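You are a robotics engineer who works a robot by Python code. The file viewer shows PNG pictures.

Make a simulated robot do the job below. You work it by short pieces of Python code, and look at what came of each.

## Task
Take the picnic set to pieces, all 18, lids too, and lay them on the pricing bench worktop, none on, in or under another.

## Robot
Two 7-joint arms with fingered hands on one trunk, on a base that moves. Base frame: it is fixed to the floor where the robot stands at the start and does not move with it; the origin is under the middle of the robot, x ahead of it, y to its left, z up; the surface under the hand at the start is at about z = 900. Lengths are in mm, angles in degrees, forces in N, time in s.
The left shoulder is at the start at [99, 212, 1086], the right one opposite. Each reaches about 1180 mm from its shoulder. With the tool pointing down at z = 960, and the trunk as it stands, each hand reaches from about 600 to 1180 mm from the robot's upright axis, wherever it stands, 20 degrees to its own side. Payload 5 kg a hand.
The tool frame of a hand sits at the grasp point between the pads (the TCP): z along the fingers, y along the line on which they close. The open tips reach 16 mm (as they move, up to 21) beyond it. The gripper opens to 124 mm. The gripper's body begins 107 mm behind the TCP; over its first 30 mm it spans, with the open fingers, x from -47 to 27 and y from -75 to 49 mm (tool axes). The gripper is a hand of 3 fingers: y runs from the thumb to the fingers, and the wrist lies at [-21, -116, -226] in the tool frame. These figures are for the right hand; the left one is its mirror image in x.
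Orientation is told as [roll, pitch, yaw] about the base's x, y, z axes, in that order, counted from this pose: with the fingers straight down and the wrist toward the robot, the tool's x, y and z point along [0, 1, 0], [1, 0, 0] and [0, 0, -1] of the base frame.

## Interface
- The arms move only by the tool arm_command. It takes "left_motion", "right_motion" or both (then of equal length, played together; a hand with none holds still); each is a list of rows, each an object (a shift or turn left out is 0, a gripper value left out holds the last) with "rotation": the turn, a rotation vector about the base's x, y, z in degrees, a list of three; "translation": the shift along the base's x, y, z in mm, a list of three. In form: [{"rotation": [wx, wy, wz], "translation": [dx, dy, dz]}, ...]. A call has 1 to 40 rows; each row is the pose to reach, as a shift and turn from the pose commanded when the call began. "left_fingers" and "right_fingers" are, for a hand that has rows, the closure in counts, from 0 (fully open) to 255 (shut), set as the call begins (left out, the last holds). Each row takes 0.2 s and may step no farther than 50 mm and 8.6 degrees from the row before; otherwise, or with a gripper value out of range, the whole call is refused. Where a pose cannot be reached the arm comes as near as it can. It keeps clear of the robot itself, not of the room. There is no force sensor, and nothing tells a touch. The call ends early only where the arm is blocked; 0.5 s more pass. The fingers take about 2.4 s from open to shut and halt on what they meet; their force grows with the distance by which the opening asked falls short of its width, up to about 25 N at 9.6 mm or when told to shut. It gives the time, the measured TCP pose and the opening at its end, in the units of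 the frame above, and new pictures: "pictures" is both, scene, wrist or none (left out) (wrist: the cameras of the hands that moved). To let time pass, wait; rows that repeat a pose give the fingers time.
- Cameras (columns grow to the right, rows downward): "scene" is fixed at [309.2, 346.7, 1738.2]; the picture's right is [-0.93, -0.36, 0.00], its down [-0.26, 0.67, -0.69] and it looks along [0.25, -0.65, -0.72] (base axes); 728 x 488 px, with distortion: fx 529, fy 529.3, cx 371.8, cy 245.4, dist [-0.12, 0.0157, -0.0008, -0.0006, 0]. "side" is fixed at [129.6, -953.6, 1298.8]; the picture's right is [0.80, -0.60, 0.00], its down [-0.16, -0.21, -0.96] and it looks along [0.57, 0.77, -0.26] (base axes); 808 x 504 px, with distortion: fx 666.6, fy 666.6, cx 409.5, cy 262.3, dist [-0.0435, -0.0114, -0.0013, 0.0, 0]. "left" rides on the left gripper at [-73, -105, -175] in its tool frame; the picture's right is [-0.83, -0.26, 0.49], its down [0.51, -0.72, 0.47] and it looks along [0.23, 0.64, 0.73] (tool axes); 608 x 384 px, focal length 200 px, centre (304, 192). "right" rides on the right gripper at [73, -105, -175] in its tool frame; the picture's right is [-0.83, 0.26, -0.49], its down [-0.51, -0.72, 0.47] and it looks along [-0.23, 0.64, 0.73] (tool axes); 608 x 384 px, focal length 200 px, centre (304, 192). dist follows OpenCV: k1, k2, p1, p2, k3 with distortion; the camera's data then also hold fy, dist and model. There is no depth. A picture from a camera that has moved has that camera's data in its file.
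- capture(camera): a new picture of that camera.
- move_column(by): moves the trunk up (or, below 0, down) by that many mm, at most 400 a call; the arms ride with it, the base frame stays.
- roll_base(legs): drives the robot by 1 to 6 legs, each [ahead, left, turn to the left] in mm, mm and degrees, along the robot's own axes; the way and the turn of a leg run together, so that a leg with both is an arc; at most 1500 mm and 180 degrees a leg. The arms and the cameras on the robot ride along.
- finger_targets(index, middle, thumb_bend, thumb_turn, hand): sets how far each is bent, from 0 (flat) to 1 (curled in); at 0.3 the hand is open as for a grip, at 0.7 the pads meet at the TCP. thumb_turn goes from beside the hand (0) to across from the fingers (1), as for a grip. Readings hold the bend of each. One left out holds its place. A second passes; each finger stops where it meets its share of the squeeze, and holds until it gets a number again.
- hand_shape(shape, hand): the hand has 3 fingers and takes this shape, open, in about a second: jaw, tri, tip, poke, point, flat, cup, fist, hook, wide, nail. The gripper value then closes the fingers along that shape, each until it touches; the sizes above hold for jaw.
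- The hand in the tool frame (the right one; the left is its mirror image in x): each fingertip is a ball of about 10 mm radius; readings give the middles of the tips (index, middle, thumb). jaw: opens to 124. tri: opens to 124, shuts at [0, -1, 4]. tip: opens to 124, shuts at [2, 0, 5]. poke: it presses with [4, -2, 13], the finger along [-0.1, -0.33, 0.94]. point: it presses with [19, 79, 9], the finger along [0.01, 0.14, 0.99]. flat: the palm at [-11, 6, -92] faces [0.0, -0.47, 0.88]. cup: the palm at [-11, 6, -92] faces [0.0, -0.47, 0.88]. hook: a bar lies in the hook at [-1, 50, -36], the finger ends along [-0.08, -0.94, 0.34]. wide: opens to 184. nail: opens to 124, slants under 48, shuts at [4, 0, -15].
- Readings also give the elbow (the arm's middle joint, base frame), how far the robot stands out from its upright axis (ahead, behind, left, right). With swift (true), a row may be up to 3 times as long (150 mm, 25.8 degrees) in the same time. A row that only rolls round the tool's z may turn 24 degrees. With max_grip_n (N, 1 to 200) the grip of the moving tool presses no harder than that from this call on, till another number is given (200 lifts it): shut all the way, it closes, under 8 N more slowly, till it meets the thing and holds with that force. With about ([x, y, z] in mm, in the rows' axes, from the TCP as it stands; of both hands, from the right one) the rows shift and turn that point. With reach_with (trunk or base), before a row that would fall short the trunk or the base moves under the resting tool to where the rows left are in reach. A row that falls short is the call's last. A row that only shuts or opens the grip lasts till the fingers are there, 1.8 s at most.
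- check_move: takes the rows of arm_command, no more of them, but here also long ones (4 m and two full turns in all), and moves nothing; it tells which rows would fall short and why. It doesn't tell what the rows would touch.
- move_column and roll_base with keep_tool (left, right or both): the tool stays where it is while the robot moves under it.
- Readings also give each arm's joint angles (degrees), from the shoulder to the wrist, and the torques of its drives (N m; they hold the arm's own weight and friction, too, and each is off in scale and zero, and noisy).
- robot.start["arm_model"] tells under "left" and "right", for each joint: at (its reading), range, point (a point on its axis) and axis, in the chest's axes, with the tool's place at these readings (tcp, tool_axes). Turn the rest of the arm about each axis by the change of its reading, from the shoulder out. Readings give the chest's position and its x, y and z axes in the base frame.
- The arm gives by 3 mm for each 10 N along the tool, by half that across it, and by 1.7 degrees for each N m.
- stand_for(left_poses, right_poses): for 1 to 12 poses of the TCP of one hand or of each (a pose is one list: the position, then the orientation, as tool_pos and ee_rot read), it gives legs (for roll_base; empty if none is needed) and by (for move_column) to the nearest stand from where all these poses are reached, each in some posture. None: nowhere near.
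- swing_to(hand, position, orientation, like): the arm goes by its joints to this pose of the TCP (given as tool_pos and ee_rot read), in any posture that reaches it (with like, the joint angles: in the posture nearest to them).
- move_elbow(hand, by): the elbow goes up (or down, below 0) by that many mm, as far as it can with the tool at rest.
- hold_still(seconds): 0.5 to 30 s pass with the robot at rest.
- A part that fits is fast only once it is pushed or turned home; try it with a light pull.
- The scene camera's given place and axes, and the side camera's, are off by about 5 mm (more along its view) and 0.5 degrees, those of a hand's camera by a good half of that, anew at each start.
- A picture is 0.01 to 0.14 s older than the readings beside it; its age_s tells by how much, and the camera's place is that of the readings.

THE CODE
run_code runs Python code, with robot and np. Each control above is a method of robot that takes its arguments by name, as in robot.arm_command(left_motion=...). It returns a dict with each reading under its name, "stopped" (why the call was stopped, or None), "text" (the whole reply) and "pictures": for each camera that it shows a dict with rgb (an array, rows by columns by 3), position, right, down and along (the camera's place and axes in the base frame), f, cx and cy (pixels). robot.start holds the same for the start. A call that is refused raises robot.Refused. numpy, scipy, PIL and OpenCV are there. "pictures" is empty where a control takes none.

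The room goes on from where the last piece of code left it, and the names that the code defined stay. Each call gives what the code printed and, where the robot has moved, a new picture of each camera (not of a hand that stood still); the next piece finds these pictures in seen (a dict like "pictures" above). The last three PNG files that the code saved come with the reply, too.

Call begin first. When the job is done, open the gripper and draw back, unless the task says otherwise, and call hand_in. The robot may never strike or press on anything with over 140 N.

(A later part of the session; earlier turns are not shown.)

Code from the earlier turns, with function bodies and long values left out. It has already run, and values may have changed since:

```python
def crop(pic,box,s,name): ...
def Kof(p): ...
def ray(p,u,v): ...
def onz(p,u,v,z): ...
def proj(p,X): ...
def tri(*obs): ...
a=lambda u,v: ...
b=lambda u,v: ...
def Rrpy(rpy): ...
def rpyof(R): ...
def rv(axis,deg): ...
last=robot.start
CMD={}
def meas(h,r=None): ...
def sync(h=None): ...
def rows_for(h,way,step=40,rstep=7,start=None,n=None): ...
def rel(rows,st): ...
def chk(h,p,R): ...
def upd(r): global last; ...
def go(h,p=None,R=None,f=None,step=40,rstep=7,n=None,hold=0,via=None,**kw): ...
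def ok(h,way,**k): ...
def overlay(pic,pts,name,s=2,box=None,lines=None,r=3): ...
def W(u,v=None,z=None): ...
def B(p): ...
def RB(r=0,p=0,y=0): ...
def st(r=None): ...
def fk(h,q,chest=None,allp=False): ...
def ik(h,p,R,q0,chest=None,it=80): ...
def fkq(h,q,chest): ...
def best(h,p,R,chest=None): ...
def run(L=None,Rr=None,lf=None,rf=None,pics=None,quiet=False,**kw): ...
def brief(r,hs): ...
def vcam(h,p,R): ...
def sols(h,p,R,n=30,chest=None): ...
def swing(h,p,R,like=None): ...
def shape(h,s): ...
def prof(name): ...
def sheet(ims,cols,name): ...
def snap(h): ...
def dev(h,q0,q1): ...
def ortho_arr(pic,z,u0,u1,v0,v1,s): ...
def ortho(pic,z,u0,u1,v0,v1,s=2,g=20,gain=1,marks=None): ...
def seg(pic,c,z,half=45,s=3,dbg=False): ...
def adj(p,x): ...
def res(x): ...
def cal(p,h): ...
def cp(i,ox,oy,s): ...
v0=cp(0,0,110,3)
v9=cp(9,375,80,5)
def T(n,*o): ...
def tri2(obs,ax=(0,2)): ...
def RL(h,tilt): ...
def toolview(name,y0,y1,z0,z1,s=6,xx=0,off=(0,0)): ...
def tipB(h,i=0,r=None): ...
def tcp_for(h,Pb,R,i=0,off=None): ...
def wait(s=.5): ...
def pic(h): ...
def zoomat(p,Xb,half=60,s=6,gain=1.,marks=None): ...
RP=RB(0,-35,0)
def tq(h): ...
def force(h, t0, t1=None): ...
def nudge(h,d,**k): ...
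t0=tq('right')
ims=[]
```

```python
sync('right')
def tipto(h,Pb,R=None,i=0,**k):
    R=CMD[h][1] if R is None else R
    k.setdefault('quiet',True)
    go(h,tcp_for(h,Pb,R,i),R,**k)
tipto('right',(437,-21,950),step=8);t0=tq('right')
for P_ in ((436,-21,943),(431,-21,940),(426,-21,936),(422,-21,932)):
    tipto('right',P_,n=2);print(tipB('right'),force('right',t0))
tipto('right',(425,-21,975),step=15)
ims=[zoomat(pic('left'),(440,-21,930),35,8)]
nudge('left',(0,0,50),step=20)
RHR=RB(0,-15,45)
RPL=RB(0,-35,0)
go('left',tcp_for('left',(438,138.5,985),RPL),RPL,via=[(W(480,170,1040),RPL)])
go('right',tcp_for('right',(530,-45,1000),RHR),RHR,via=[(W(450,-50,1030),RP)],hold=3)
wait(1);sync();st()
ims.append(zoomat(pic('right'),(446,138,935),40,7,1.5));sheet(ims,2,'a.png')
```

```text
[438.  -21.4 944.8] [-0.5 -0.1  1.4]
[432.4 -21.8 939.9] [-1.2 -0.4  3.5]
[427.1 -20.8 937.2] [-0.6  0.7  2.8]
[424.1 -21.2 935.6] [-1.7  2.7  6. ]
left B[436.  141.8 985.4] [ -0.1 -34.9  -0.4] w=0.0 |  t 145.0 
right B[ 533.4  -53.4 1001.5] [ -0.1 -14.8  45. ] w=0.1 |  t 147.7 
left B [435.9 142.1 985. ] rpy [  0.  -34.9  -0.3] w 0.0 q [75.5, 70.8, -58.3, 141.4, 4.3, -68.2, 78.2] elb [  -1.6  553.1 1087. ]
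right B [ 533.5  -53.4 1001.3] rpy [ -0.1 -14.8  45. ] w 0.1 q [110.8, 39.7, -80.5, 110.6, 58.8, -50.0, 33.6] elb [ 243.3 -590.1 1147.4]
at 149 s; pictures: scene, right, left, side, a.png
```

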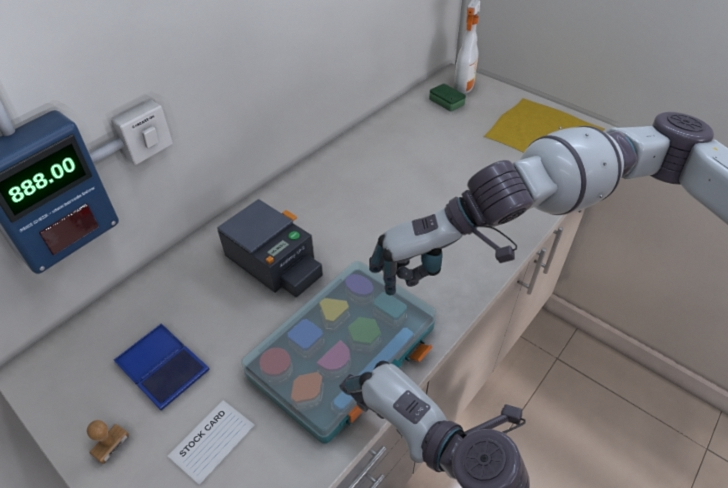

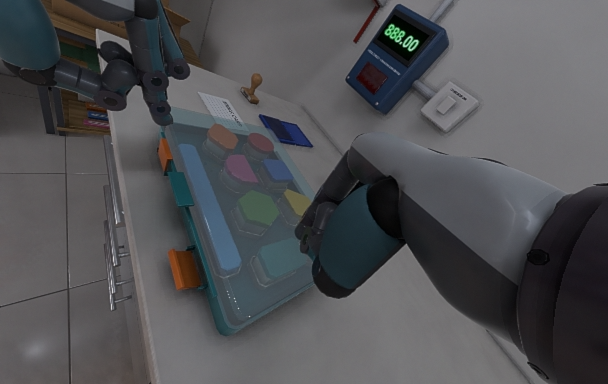

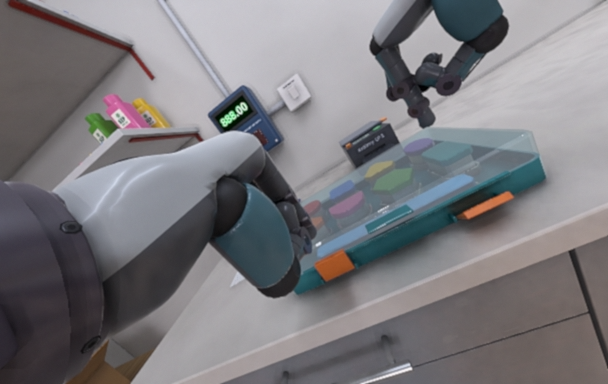

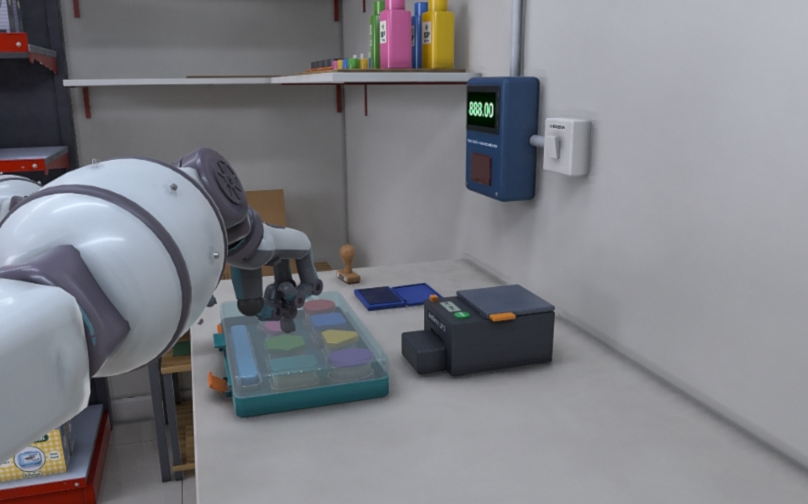

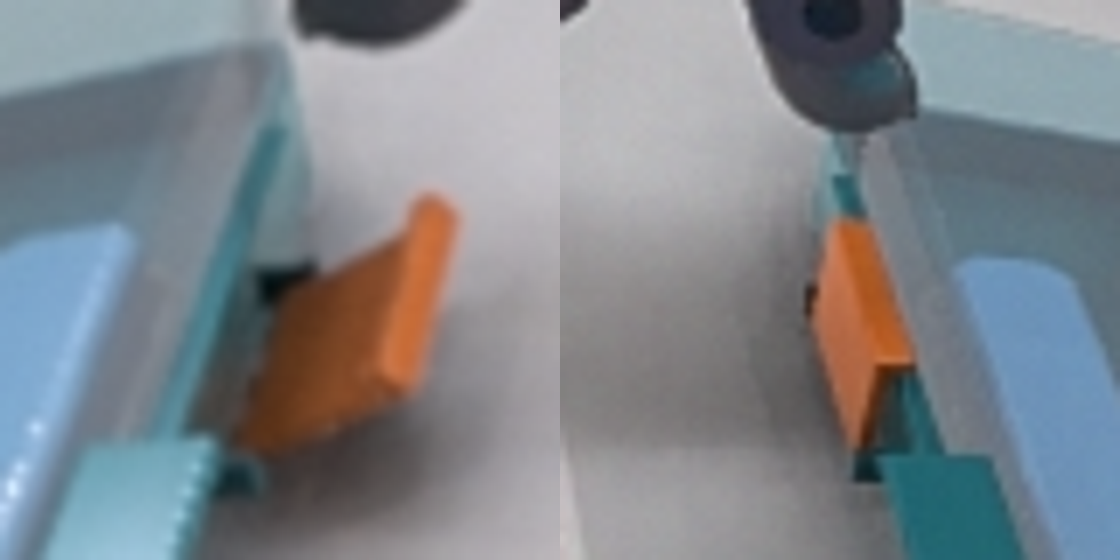

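```python
RPL=RB(0,-35,-15)
print(ok('left',[(tcp_for('left',(438,138.5,975),RPL),RPL),(tcp_for('left',(443,138.5,940),RPL),RPL),(tcp_for('left',(420,138.5,930),RPL),RPL)]))
tipto('right',(530,-45,969),step=15,hold=2);t0=tq('right')
for i in range(6):
    nudge('right',(0,0,-2),hold=1);F=force('right',t0);print(tipB('right'),F)
    if F[2]>8:break
tipto('left',(440,138.5,965),RPL,step=10,hold=3);sync('left')
tipto('left',(443,138.5,950),RPL,step=6,hold=2);print(tipB('left'));t0=tq('left')
for i in range(7):
    nudge('left',(np.clip(443.5-tipB('left')[0],-1,1) if i<2 else 0,0,-2),hold=1);F=force('left',t0);print(tipB('left'),F)
    if F[2]>7.5:break
sheet([zoomat(pic('right'),(446,138,935),35,8,1.5)],1,'a.png');st()
```

```text
(True, 'every row is in reach')
[529.1 -44.5 966.5] [ 0.9  0.2 -0.6]
[527.4 -46.3 965.7] [ 0.7 -0.2  1. ]
[528.8 -46.5 966.3] [1.6 0.2 2. ]
  !! right pos err [-0.7  0.6  5.5]
[528.6 -46.7 966.2] [2.1 0.  5.5]
  !! right pos err [-0.9  0.5  7.4]
[528.4 -46.7 966.1] [ 2.2 -1.4  7.8]
  !! right pos err [-1.6  1.7  8. ]
[527.7 -45.6 964.7] [ 3.5 -2.2 12.2]
[443.  137.8 951.3]
[442.9 139.2 950.2] [ 1.5 -0.6 -0.3]
[444.7 139.5 946.3] [0.4 0.5 0.2]
[443.5 139.  944.1] [ 1.5 -0.6  0.4]
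[444.5 138.9 944.7] [ 0.4 -0.4  4.2]
[444.5 139.  944.2] [ 3.  -1.5  6.1]
  !! left pos err [-1.   0.2  3.9]
[442.6 139.7 942.8] [ 0.2 -1.1 10.8]
left B [441.3 144.  944.9] rpy [ -0.3 -35.2 -14.9] w 0.0 q [70.4, 76.6, -58.5, 135.3, 2.4, -42.3, 77.0] elb [ -41.1  571.3 1107.7]
right B [528.4 -49.2 967.2] rpy [ -0.1 -15.3  45.1] w 0.1 q [108.1, 39.6, -81.6, 110.7, 54.7, -47.9, 35.2] elb [ 241.8 -590.3 1129. ]
at 162 s; pictures: scene, right, left, side, a.png
```

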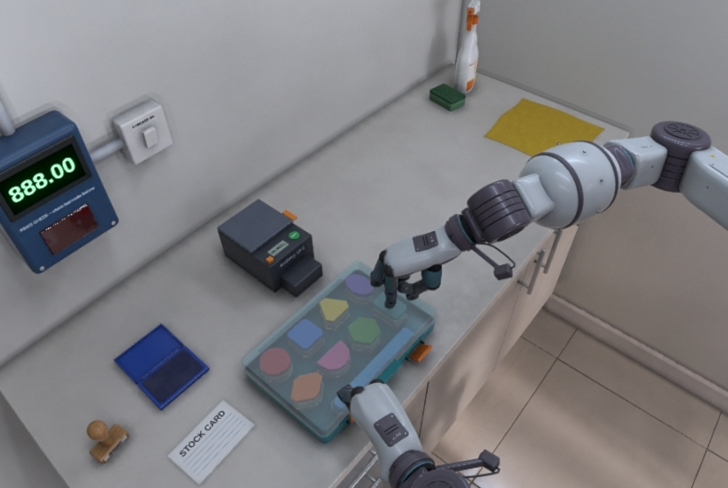

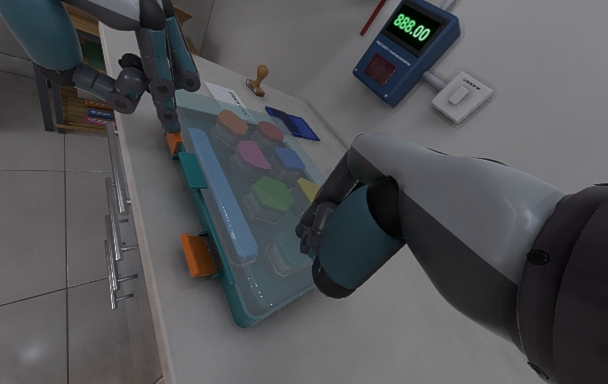

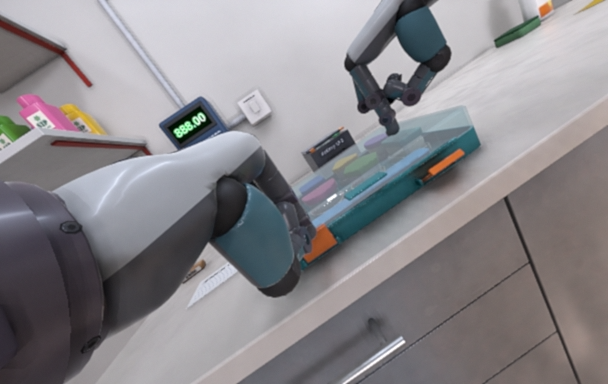

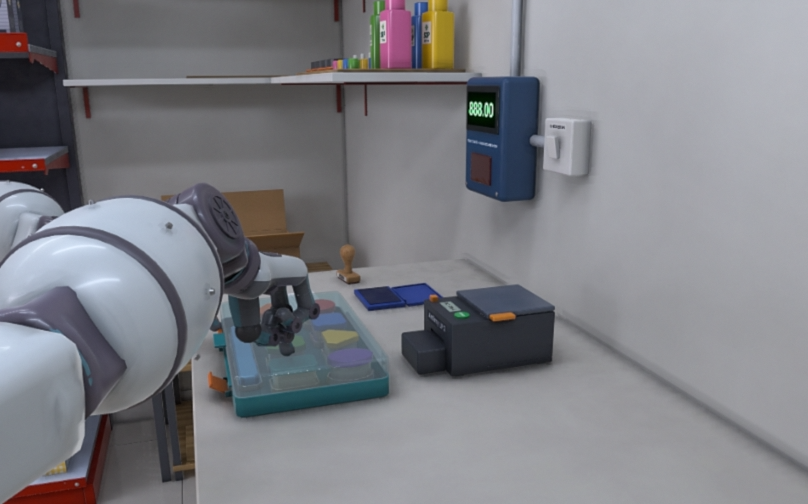

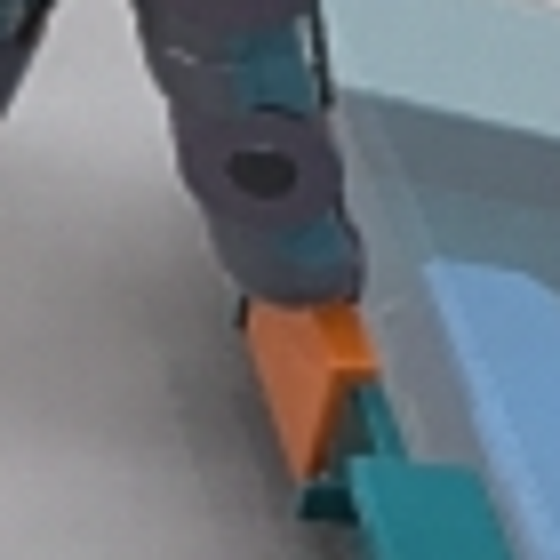

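```python
ims=[]
for d in ((-4,0,-.5),(-4,0,-.5),(-4,0,-1.5),(-4,0,-2)):
    nudge('left',d,n=2);print(tipB('left'),force('left',t0))
    ims.append(zoomat(pic('right'),(440,138,930),35,6,1.5))
nudge('left',(-1,0,22),n=3,hold=2);sync('left')
ims.append(zoomat(pic('right'),(440,138,930),35,6,1.5))
sheet(ims,3,'a.png')
```

```text
!! left pos err [-0.9 -0.5  4.6]
[440.9 138.1 943.4] [ 3.8 -0.4 10.4]
  !! left pos err [-2.  -1.3  5.4]
[432.7 137.4 942.3] [ 1.7  0.  11.4]
  !! left pos err [-3.3 -0.8  3.5]
[426.8 137.6 939.4] [-0.7 -1.7  8.6]
  !! left pos err [-0.8 -0.4  5.2]
[426.3 137.5 938.2] [-0.4 -2.2  8.4]
at 168 s; pictures: scene, left, side, a.png
```

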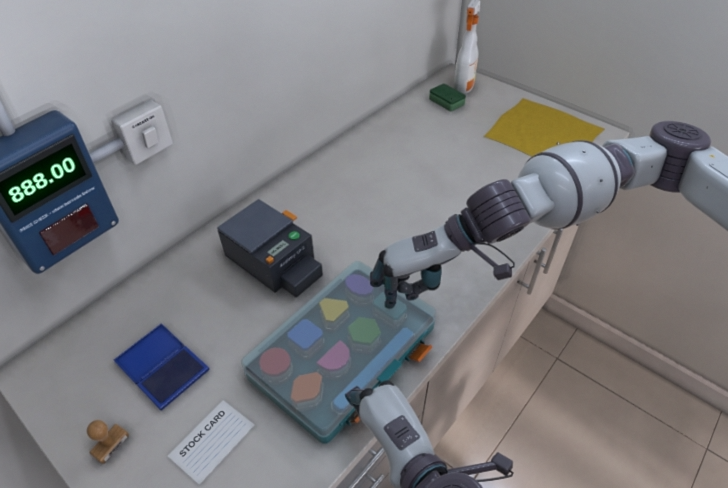

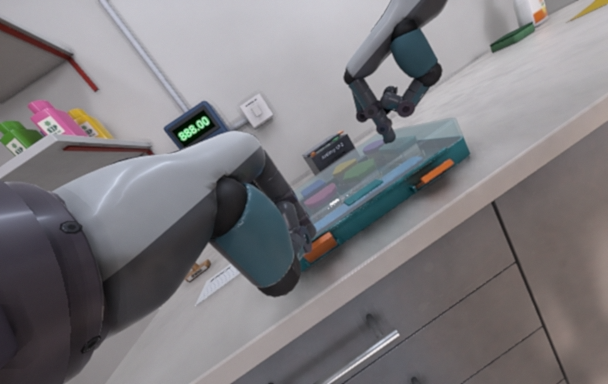

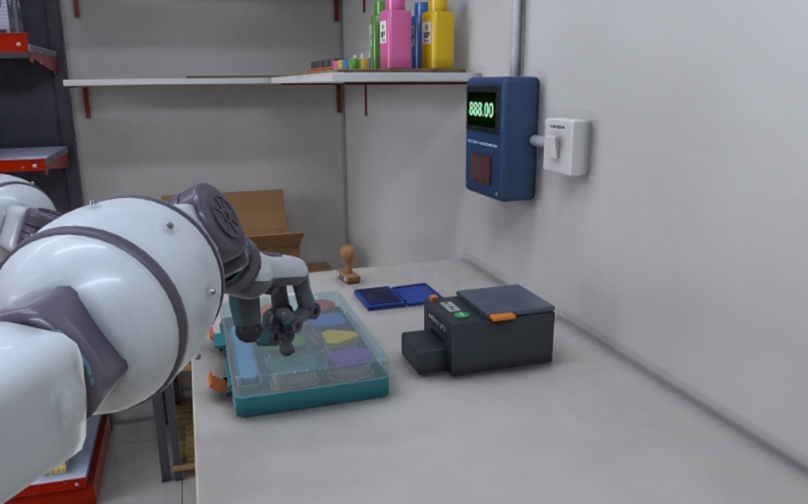

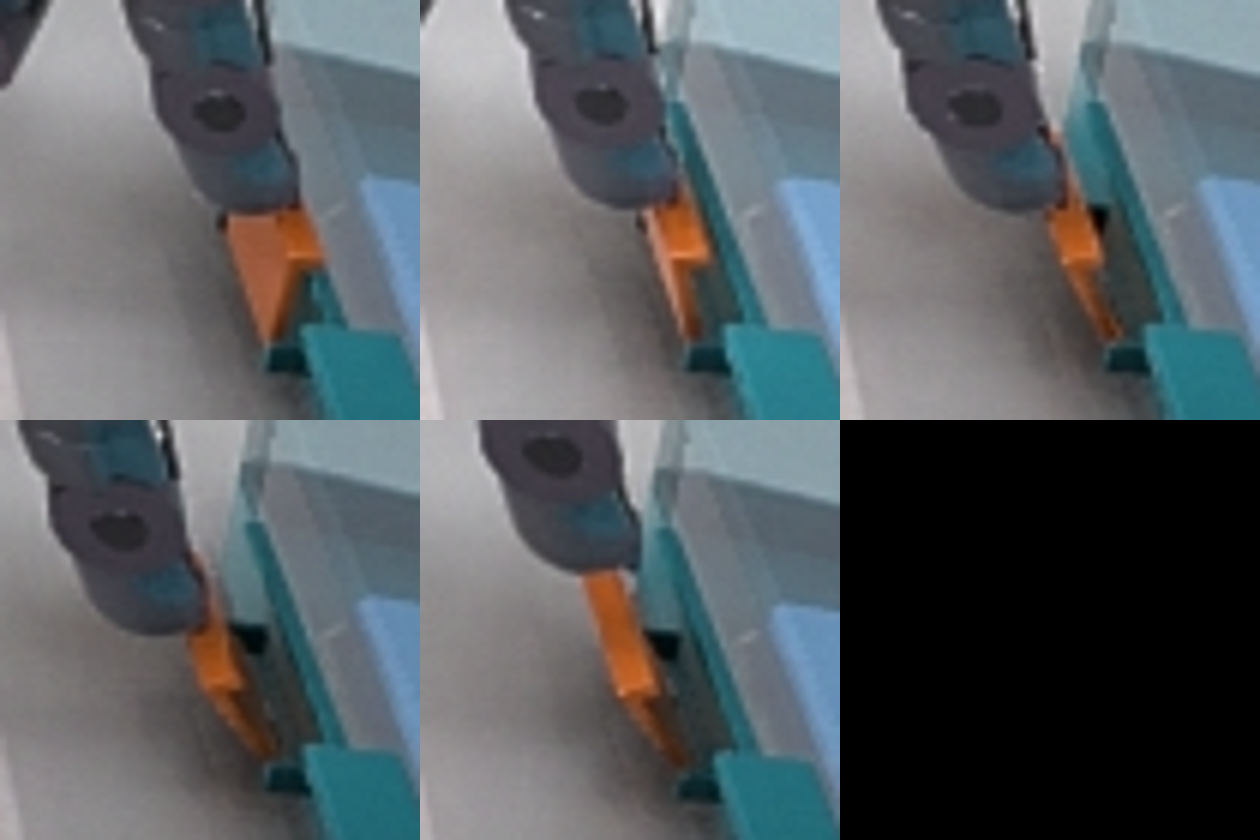

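```python
tipto('left',(437,138.5,951),step=8);t0=tq('left')
for P_ in ((436,138.5,943),(431,138.5,940),(426,138.5,936),(422,138.5,933)):
    tipto('left',P_,n=2);print(tipB('left'),force('left',t0))
tipto('left',(425,138.5,980),step=15)
nudge('right',(0,0,70),step=25)
go('left',W(500,330,1060),RB(0,-10,-35),via=[(W(450,200,1040),RPL)])
v5=cp(5,320,80,4)
T('hinge left',v0(205,88),v9(135,483),v5(163,403))
T('hinge right',v9(705,172),v5(632,135))
go('right',W(690,-140,1060),RB(0,0,75),via=[(W(560,-100,1080),RB(0,0,60))],hold=2)
pb=pic('right');zoomat(pb,(657,-40,930),70,7,1.5,marks=[[(657,-94,929),(657,211,929)],[(657,-94,900),(657,-94,955)]]).save('a.png')
```

```text
[436.8 139.  942.1] [ 2.1 -0.6 -0.3]
[428.6 138.7 939.4] [-0.9  0.1  1.2]
[431.7 137.7 938. ] [ 3.7 -1.3 -0.3]
[424.8 138.8 936.6] [ 3.  -1.4  3.2]
  !! right pos err [-2.   4.   2.1]
left B[ 503.5  330.7 1060.4] [ -0.1 -10.1 -35. ] w=0.0 |  t 176.5 
hinge left [656.7 168.7 928.7] [0.5, 0.6, 0.9]
hinge right [652.9 -49.6 933.8] [0.0, 0.0]
  !! right pos err [-0.6  2.8  3. ]
right B[ 689.4 -137.2 1063. ] [ 0.1  0.2 75.4] w=0.1 |  t 178.8
at 179 s; pictures: scene, right, left, side, a.png
```

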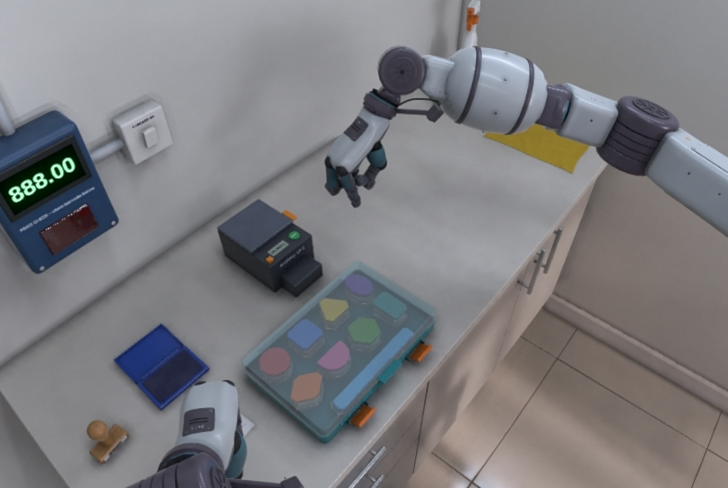

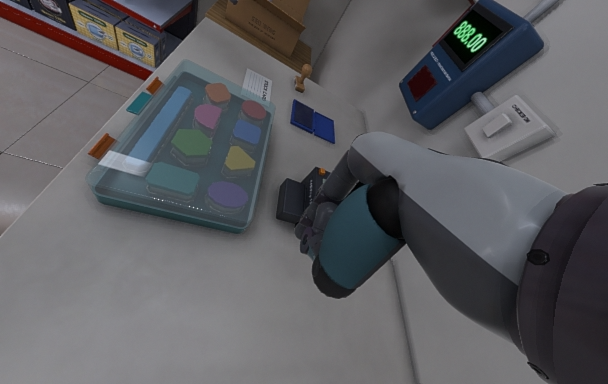

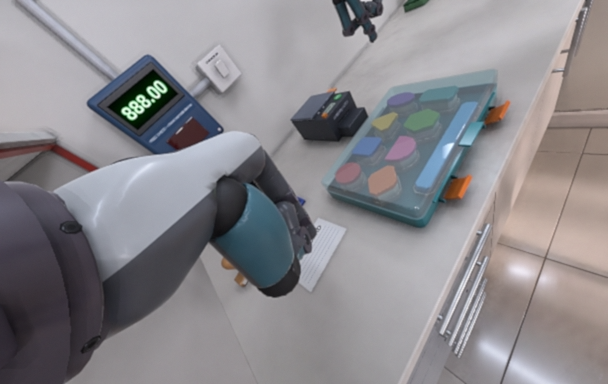

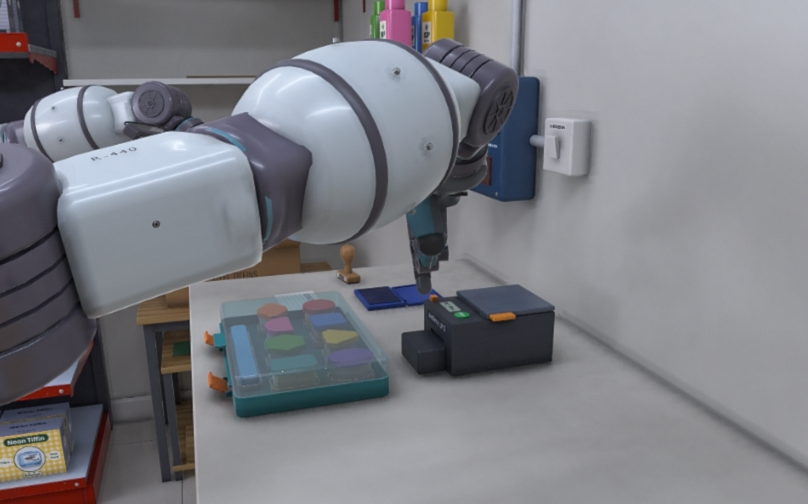

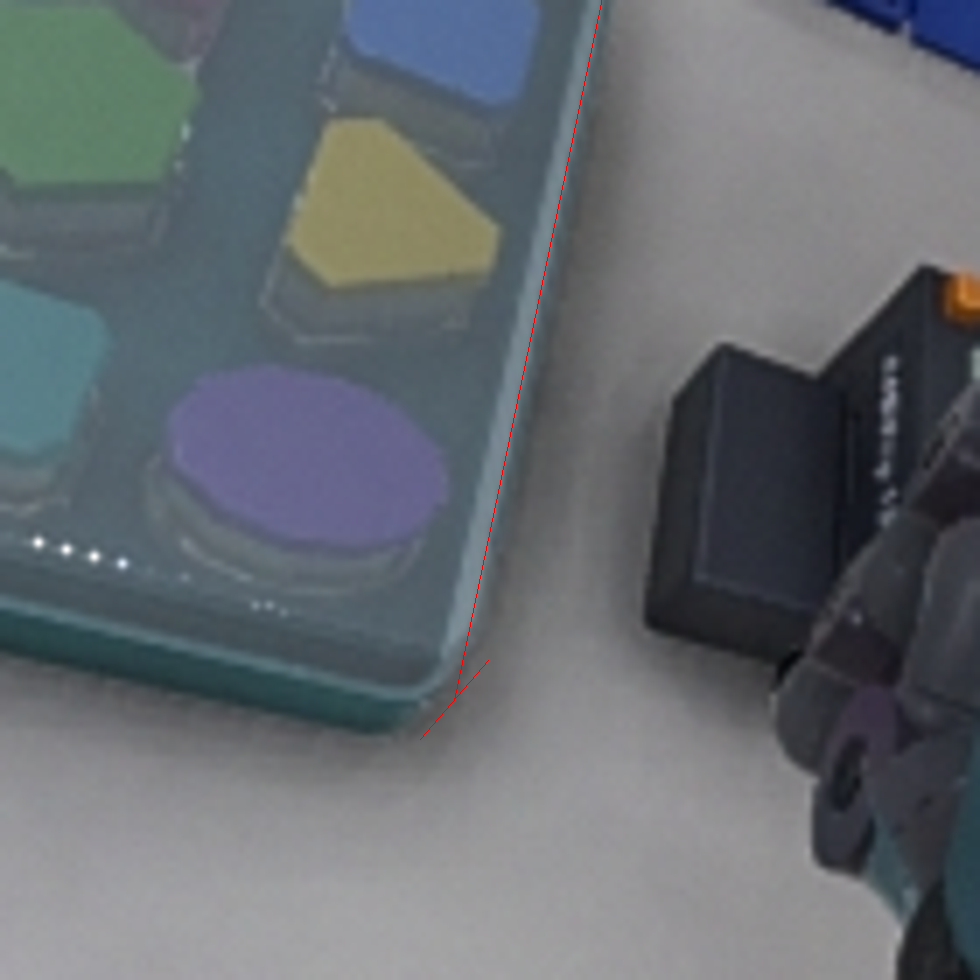

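```python
sync()
HG=np.array([656,928.5]);TB=np.array([442.5,947.5]);TV=58.5
def lidpose(a,tb=None,t0_=50,k=.8,dr=0):
    tb=TB if tb is None else tb
    d=tb-HG;d=d*(1+dr/np.linalg.norm(d));c,s=np.cos(np.radians(a)),np.sin(np.radians(a))
    q=HG+np.array([d[0]*c+d[1]*s,-d[0]*s+d[1]*c])
    R=RL('right',t0_-k*a)
    return W(q[0],TV,q[1])-R@np.array([0,-.5,4.3]),R
go('right',W(480,-60,1080),RL('right',25),via=[(W(560,-100,1100),RB(0,0,80))])
shape('right','tip')
print(ok('right',[(W(400,58,1000),RL('right',50)),lidpose(0,dr=20)]+[lidpose(a) for a in range(0,121,15)]))
print([B(lidpose(a)[0]) for a in (0,45,90,110)])
```

```text
right B[ 477.7  -60.7 1078.5] [-25.4  -0.3  89.9] w=0.1 |  t 180.9 
(False, 'right hand would fall short: row 10, 11, 12 (row 10: the arm is stretched; short by 27.0 mm and 6.0 degrees; no clear posture reaches the last pose from here; it does with the base 300.0 mm ahead and 0.0 to the left; with reach_with the robot looks for a place from which the rows are in reach)')
[array([439.2,  59. , 950.3]), array([ 517.4,   59. , 1097.1]), array([ 676.6,   59. , 1146. ]), array([ 749.5,   59. , 1126. ])]
at 182 s; pictures: scene, right, side
```

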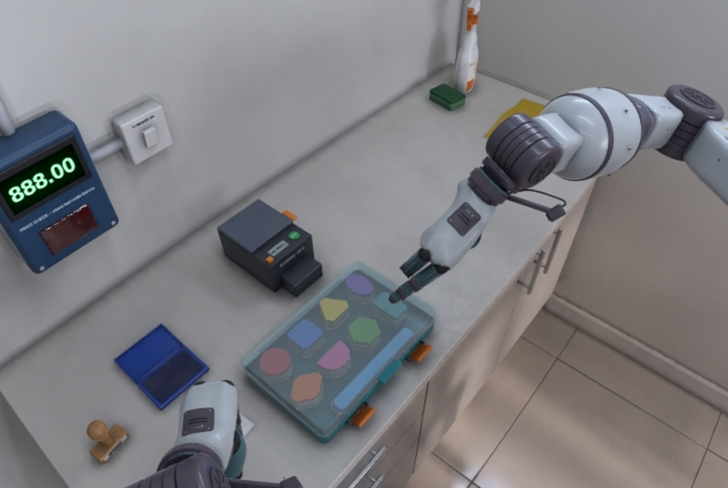

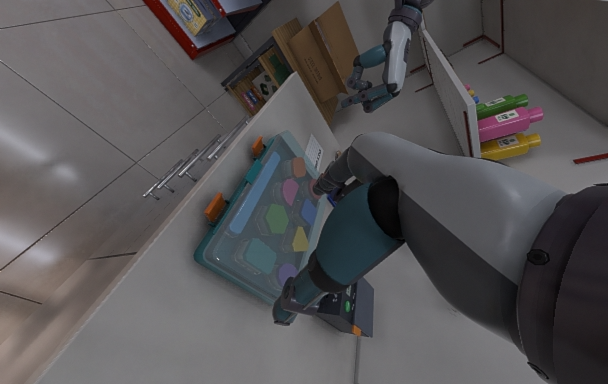

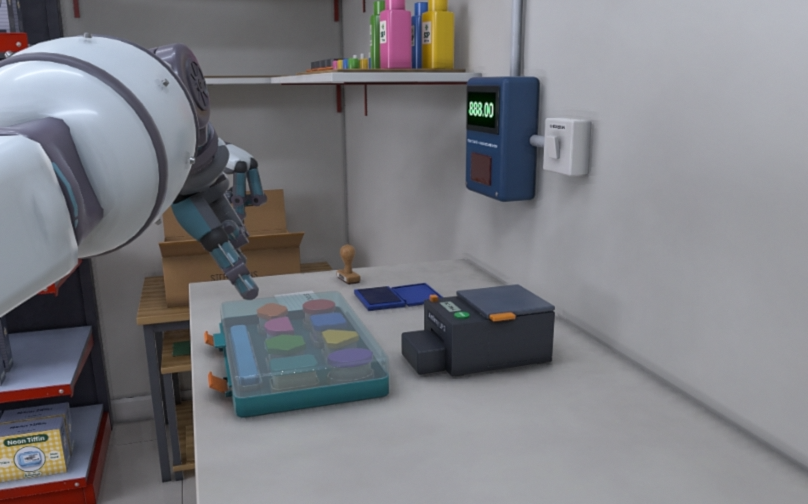

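```python
for k in (.5,.4,.3):
    for amax in (110,120):
        print(k,amax,ok('right',[(W(400,58,1000),RL('right',50)),lidpose(0,dr=20,k=k)]+[lidpose(a,k=k) for a in np.linspace(0,amax,9)])[1][:110])
```

```text
0.5 110 right hand would fall short: row 12 (row 12: the arm is stretched; short by 39.0 mm and 5.0 degrees; no clear 
0.5 120 right hand would fall short: row 11, 12 (row 11: the arm is stretched; short by 19.0 mm and 3.0 degrees; no cl
0.4 110 right hand would fall short: row 12 (row 12: the arm is stretched; short by 9.0 mm and 1.0 degrees; no clear p
0.4 120 right hand would fall short: row 12 (row 12: the arm is stretched; short by 45.0 mm and 5.0 degrees; no clear 
0.3 110 every row is in reach
0.3 120 right hand would fall short: row 12 (row 12: the arm is stretched; short by 8.0 mm and 1.0 degrees; no clear p
at 182 s; pictures: scene, side
```

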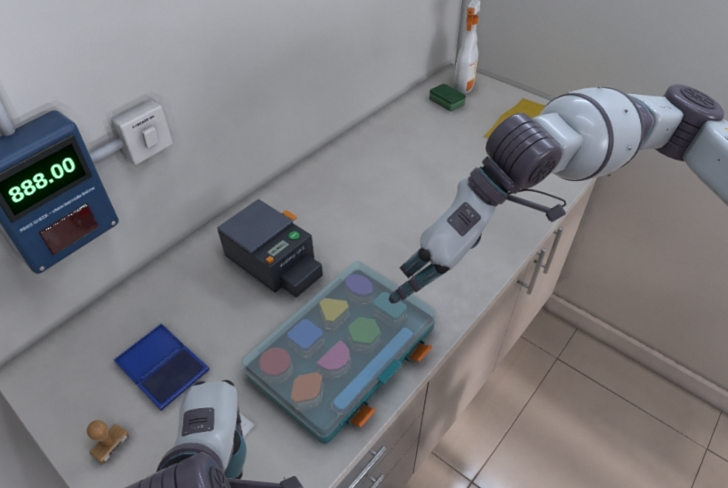

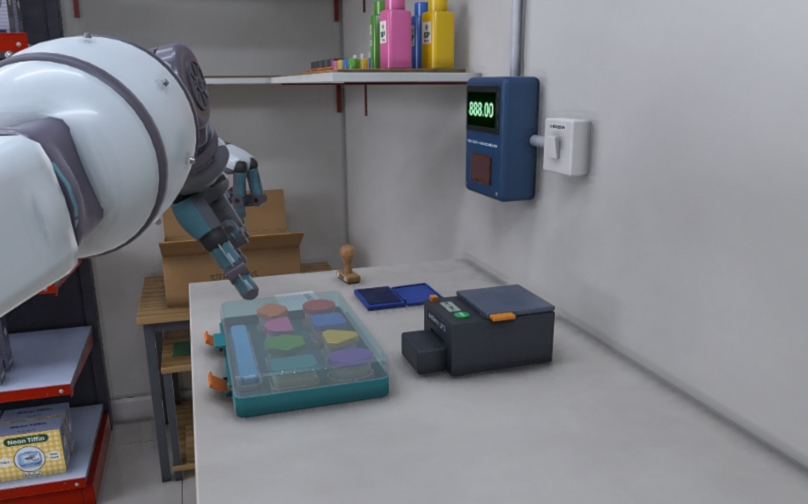

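```python
go('left',W(430,330,1100),RB(0,-10,-35));go('right',W(420,-120,1100),RL('right',25))
r=upd(robot.roll_base(legs=[[90,50,0]]));wait(1);sync();st();print(r['robot x, y, heading'],r['stopped'])
for k in (.6,.5,.4):
    for amax in (110,120):
        print(k,amax,ok('right',[(W(400,58,1000),RL('right',45)),lidpose(0,dr=20,k=k,t0_=45)]+[lidpose(a,k=k,t0_=45) for a in np.linspace(0,amax,9)])[1][:110])
```

```text
left B[ 427.9  331.9 1100.1] [  0.3 -10.1 -34.9] w=0.0 |  t 183.1 
right B[ 419.5 -120.  1097.7] [-25.1  -0.3  89.9] w=120.1 |  t 184.2 
left B [ 518.6  381.7 1099.5] rpy [  0.1 -10.  -34.8] w 0.0 q [96.3, 87.1, -52.1, 112.4, 102.6, -57.1, -11.2] elb [   2.8  638.8 1195.3]
right B [ 509.9  -69.4 1098. ] rpy [-25.1  -0.3  89.9] w 120.1 q [121.2, 48.3, -75.9, 122.9, 86.7, -59.6, -20.5] elb [ 290.4 -595.7 1212.3]
[-143.7, -7.4, -18.1] None
0.6 110 right hand would fall short: row 12 (row 12: the arm is stretched; short by 9.0 mm and 1.0 degrees; no clear p
0.6 120 right hand would fall short: row 12 (row 12: the arm is stretched; short by 45.0 mm and 6.0 degrees; no clear 
0.5 110 every row is in reach
0.5 120 right hand would fall short: row 12 (row 12: the arm is stretched; short by 16.0 mm and 2.0 degrees; no clear 
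0.4 110 every row is in reach
0.4 120 every row is in reach
at 187 s; pictures: scene, right, left, side
```

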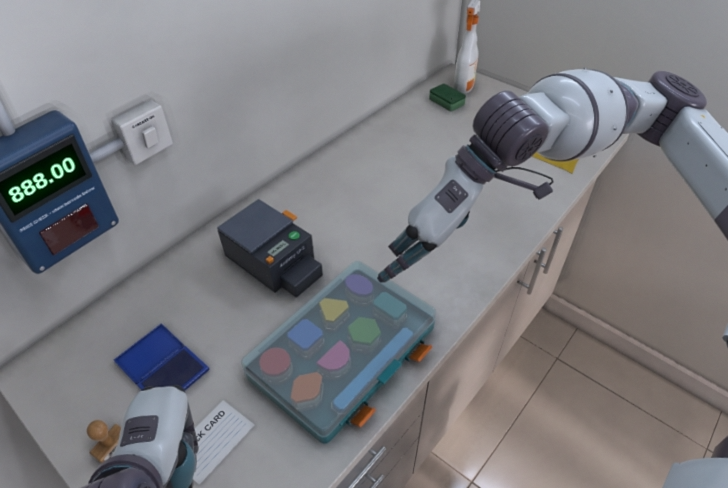

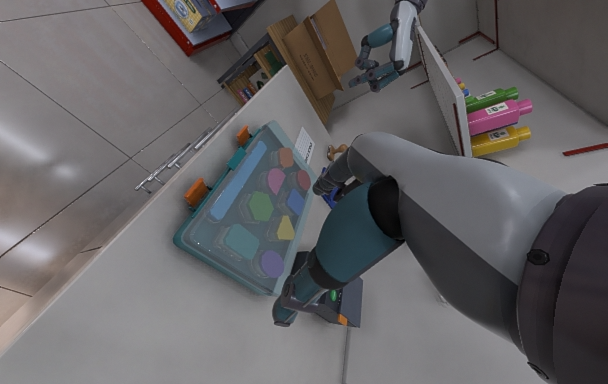

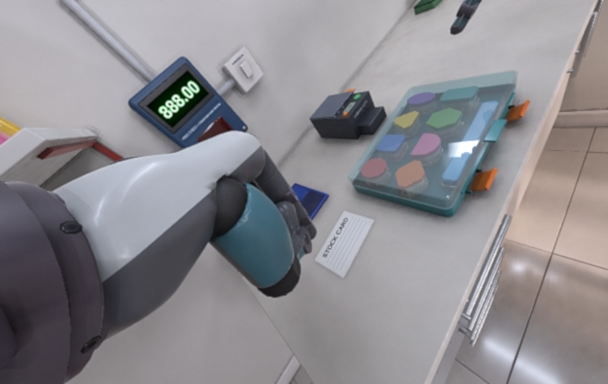

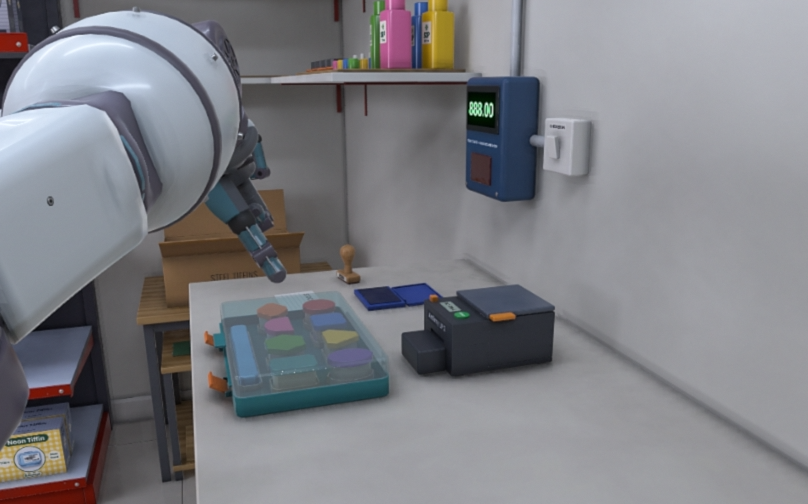

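```python
def lp(a,dr=0): return lidpose(a,dr=dr,k=.42,t0_=45)
def settle(h,p=None,R=None,tol=.9,it=3):
    # trim the pose in free air so that the measured pose meets the aim
    p=CMD[h][0].copy() if p is None else p;R=CMD[h][1] if R is None else R
    for i in range(it):
        wait(.6);e=meas(h)[0]-p
        if np.linalg.norm(e)<tol:break
        sync(h);go(h,p,R,quiet=True)
    CMD[h]=(p,R);return B(meas(h)[0]-p)
go('right',*lp(0,25),f=112,via=[(W(405,58,1020),RL('right',45))],step=25,hold=2)
go('left',W(470,290,1010),RB(0,-10,-55))
print(settle('right'))
go('right',*lp(0,1),step=8);print(settle('right'))
print(tipB('right',0),tipB('right',2));st()
tab=[[(438,34,949),(438,83,949),(452.5,83,949),(452.5,34,949),(438,34,949)]]
sheet([zoomat(pic('right'),(442,58,947),50,7,1.5,tab),zoomat(pic('left'),(442,58,947),50,7,1,tab)],2,'a.png')
```

```text
right B[413.4  58.2 955. ] [-45.3   0.   89.8] w=69.9 |  t 190.5 
left B[ 468.8  290.  1012.3] [  0.1  -9.8 -55.1] w=0.0 |  t 192.4 
[-2.  -2.5 -0.4]
right B[435.9  56.9 950.7] [-45.   -0.1  89.7] w=69.9 |  t 197.2 
[-0.1  0.5 -1.1]
[442.1 103.4 945.8] [441.8  13.7 947. ]
left B [ 468.8  290.1 1012.2] rpy [  0.1  -9.8 -55.1] w 0.0 q [88.8, 85.9, -55.3, 119.7, 110.2, -51.3, -28.8] elb [   8.9  636.9 1182.8]
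right B [438.4  59.5 949.5] rpy [-45.1   0.   90.2] w 70.0 q [107.5, 33.4, -89.5, 136.3, 28.8, -64.3, 7.3] elb [ 356.7 -492.8 1108.3]
at 201 s; pictures: scene, right, left, side, a.png
```

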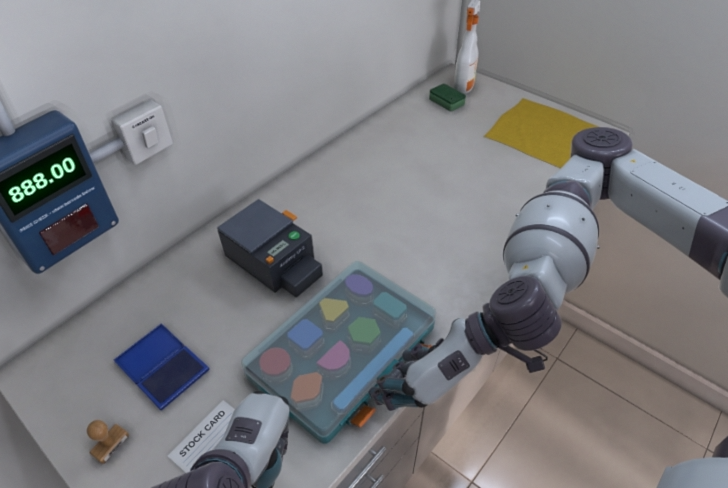

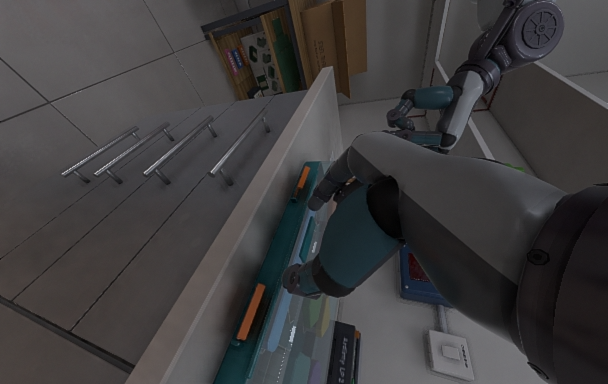

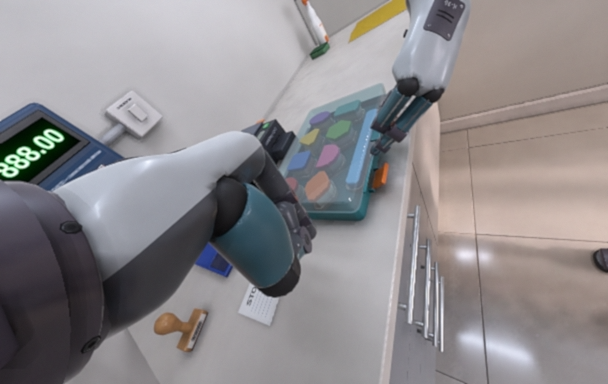

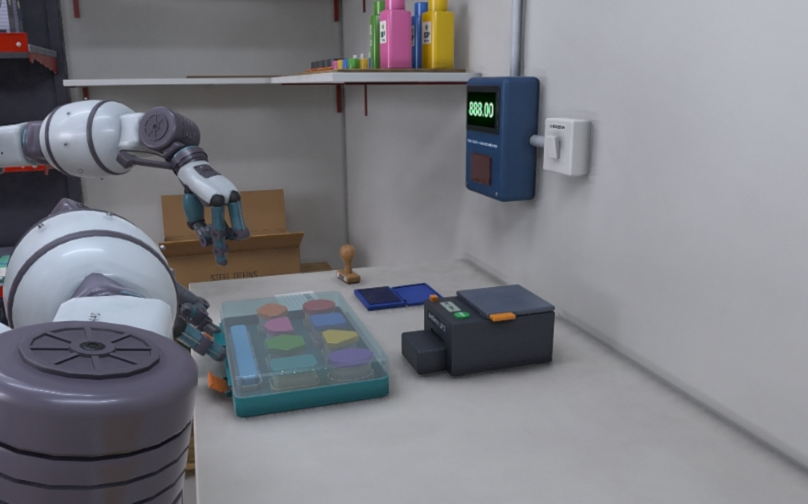

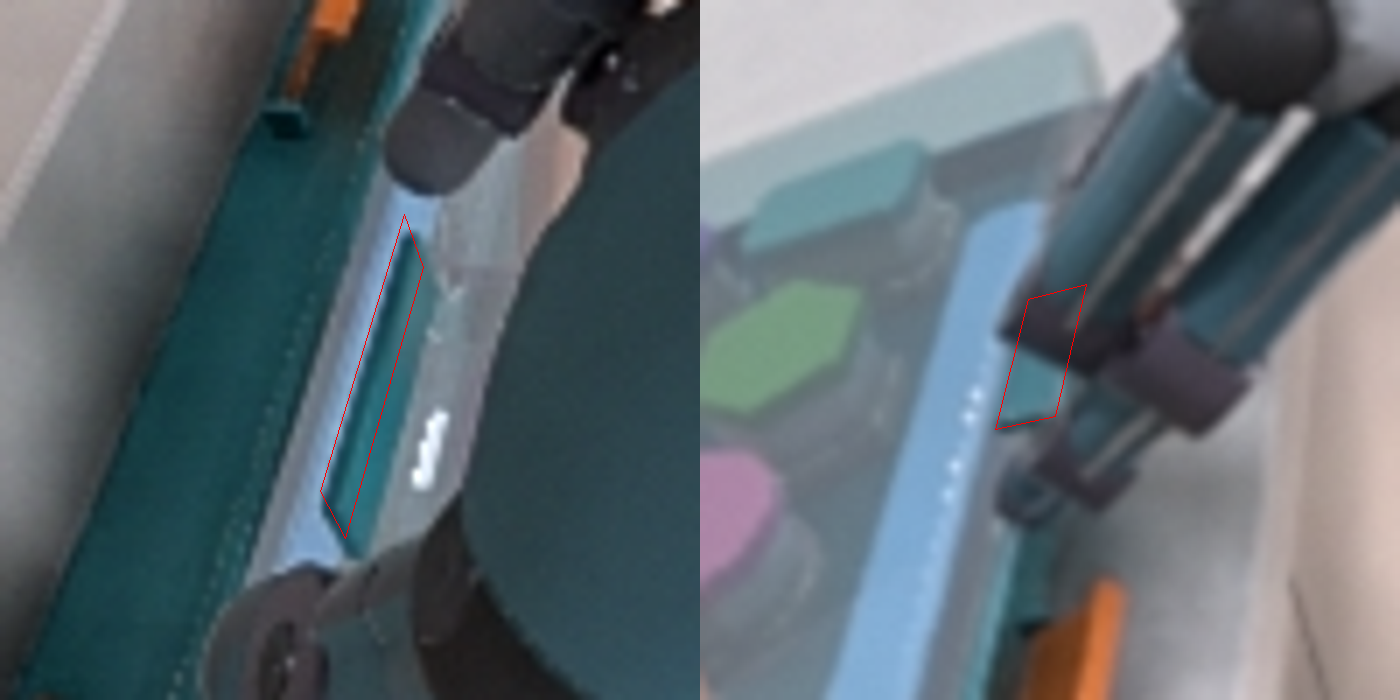

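```python
TB=np.array([442.5,949.]);TV=57.5
nudge('right',(.5,-1,2.2),hold=2)
r=go('right',f=255,max_grip_n=14,hold=4);print(tipB('right',0),tipB('right',2))
ims=[zoomat(pic('right'),(442,58,947),50,6,1.5)]
m=(tipB('right',0)+tipB('right',2))/2;print(m)
run(Rr=[lp(a) for a in (1,2,4,6,8,10)]);print(tipB('right',0),tipB('right',2))
ims+=[zoomat(pic('right'),B(meas('right')[0]),50,6,1.5)]
sheet(ims,2,'a.png')
```

```text
right B[437.9  59.1 952.9] [-45.1   0.   90.2] w=45.7 |  t 203.6 
[441.5  91.1 949.5] [439.6  27.2 950.9]
[440.6  59.1 950.2]
right B[444.6  58.9 987.5] [-41.    0.3  90.3] w=45.6 |  t 205.3 
[447.4  91.1 983.3] [446.3  26.9 984.5]
at 205 s; pictures: scene, right, side, a.png
```

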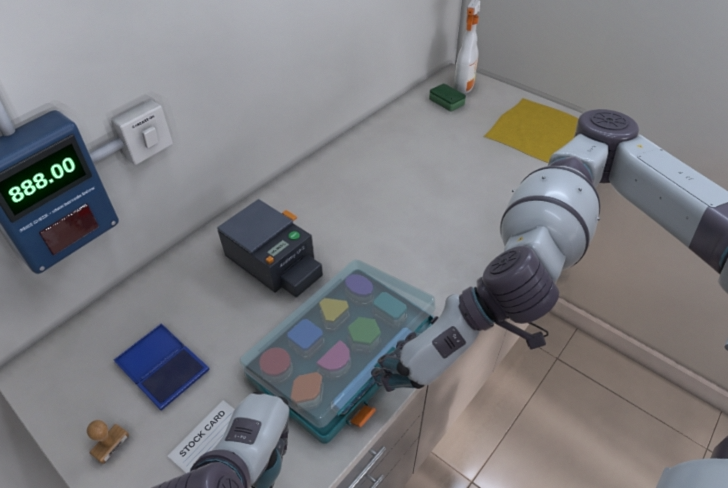

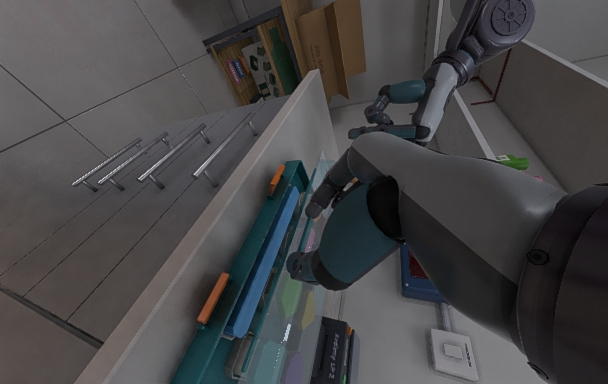

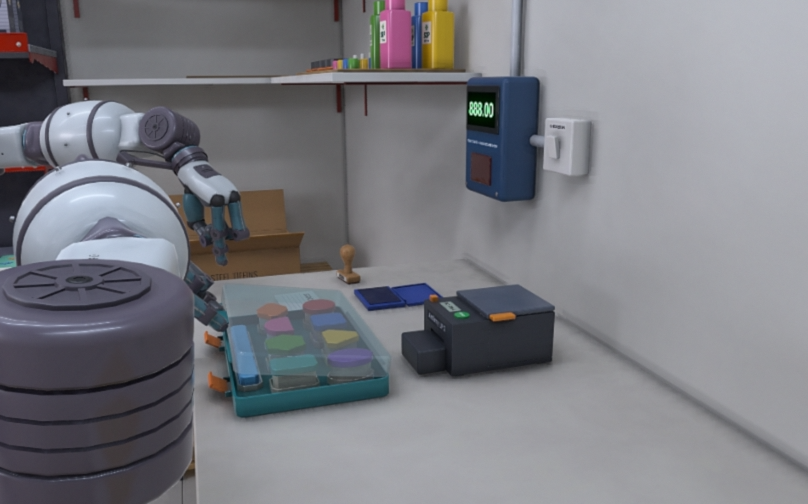

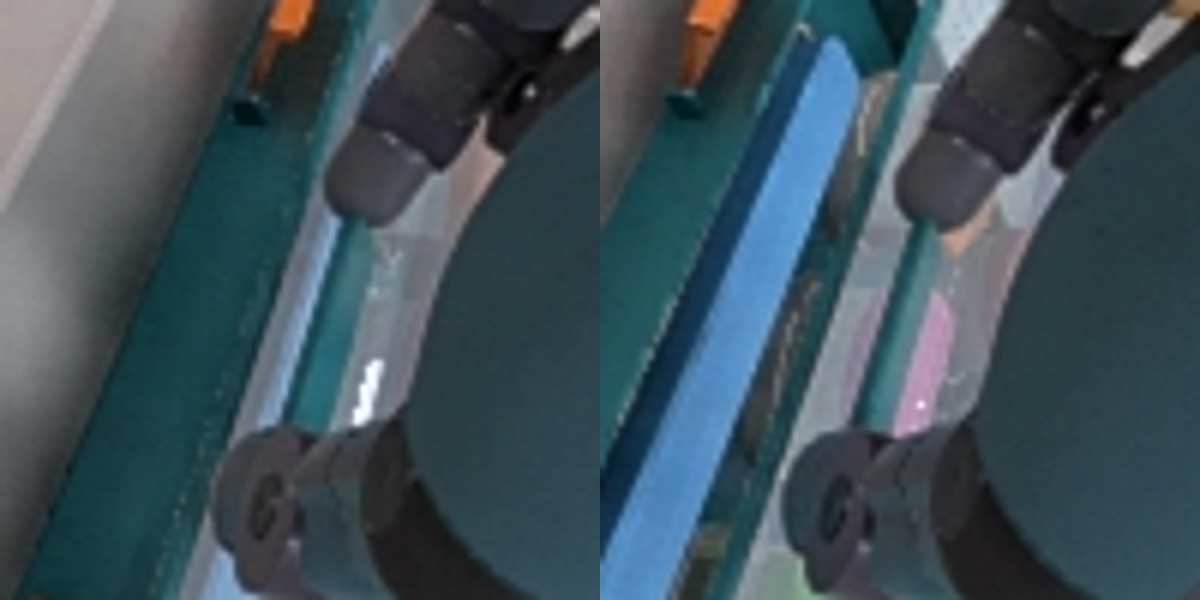

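```python
ims=[]
for a0,a1 in ((10,35),(35,62),(62,89)):
    run(Rr=[lp(a) for a in np.linspace(a0,a1,10)[1:]]);print(tipB('right',0),tipB('right',2))
    ims+=[zoomat(pic('right'),B(meas('right')[0]),50,4,1.5),zoomat(pic('left'),(560,58,1000),130,400/260)]
    if last['right_width']<35:break
sheet(ims[::2]+ims[1::2],len(ims)//2,'a.png')
```

```text
right B[ 489.3   58.5 1071. ] [-30.4  -0.1  90.4] w=45.5 |  t 207.6 
[ 491.1   90.2 1066.7] [ 490.4   26.5 1067.6]
right B[ 571.4   57.9 1130.7] [-19.1  -0.4  90.4] w=45.6 |  t 209.8 
[ 572.4   89.9 1126.4] [ 571.9   25.9 1127. ]
right B[ 672.7   59.  1147.6] [-7.5 -0.3 90.2] w=45.5 |  t 212.0 
[ 673.3   90.7 1142.7] [ 673.3   27.7 1144.3]
at 212 s; pictures: scene, right, side, a.png
```

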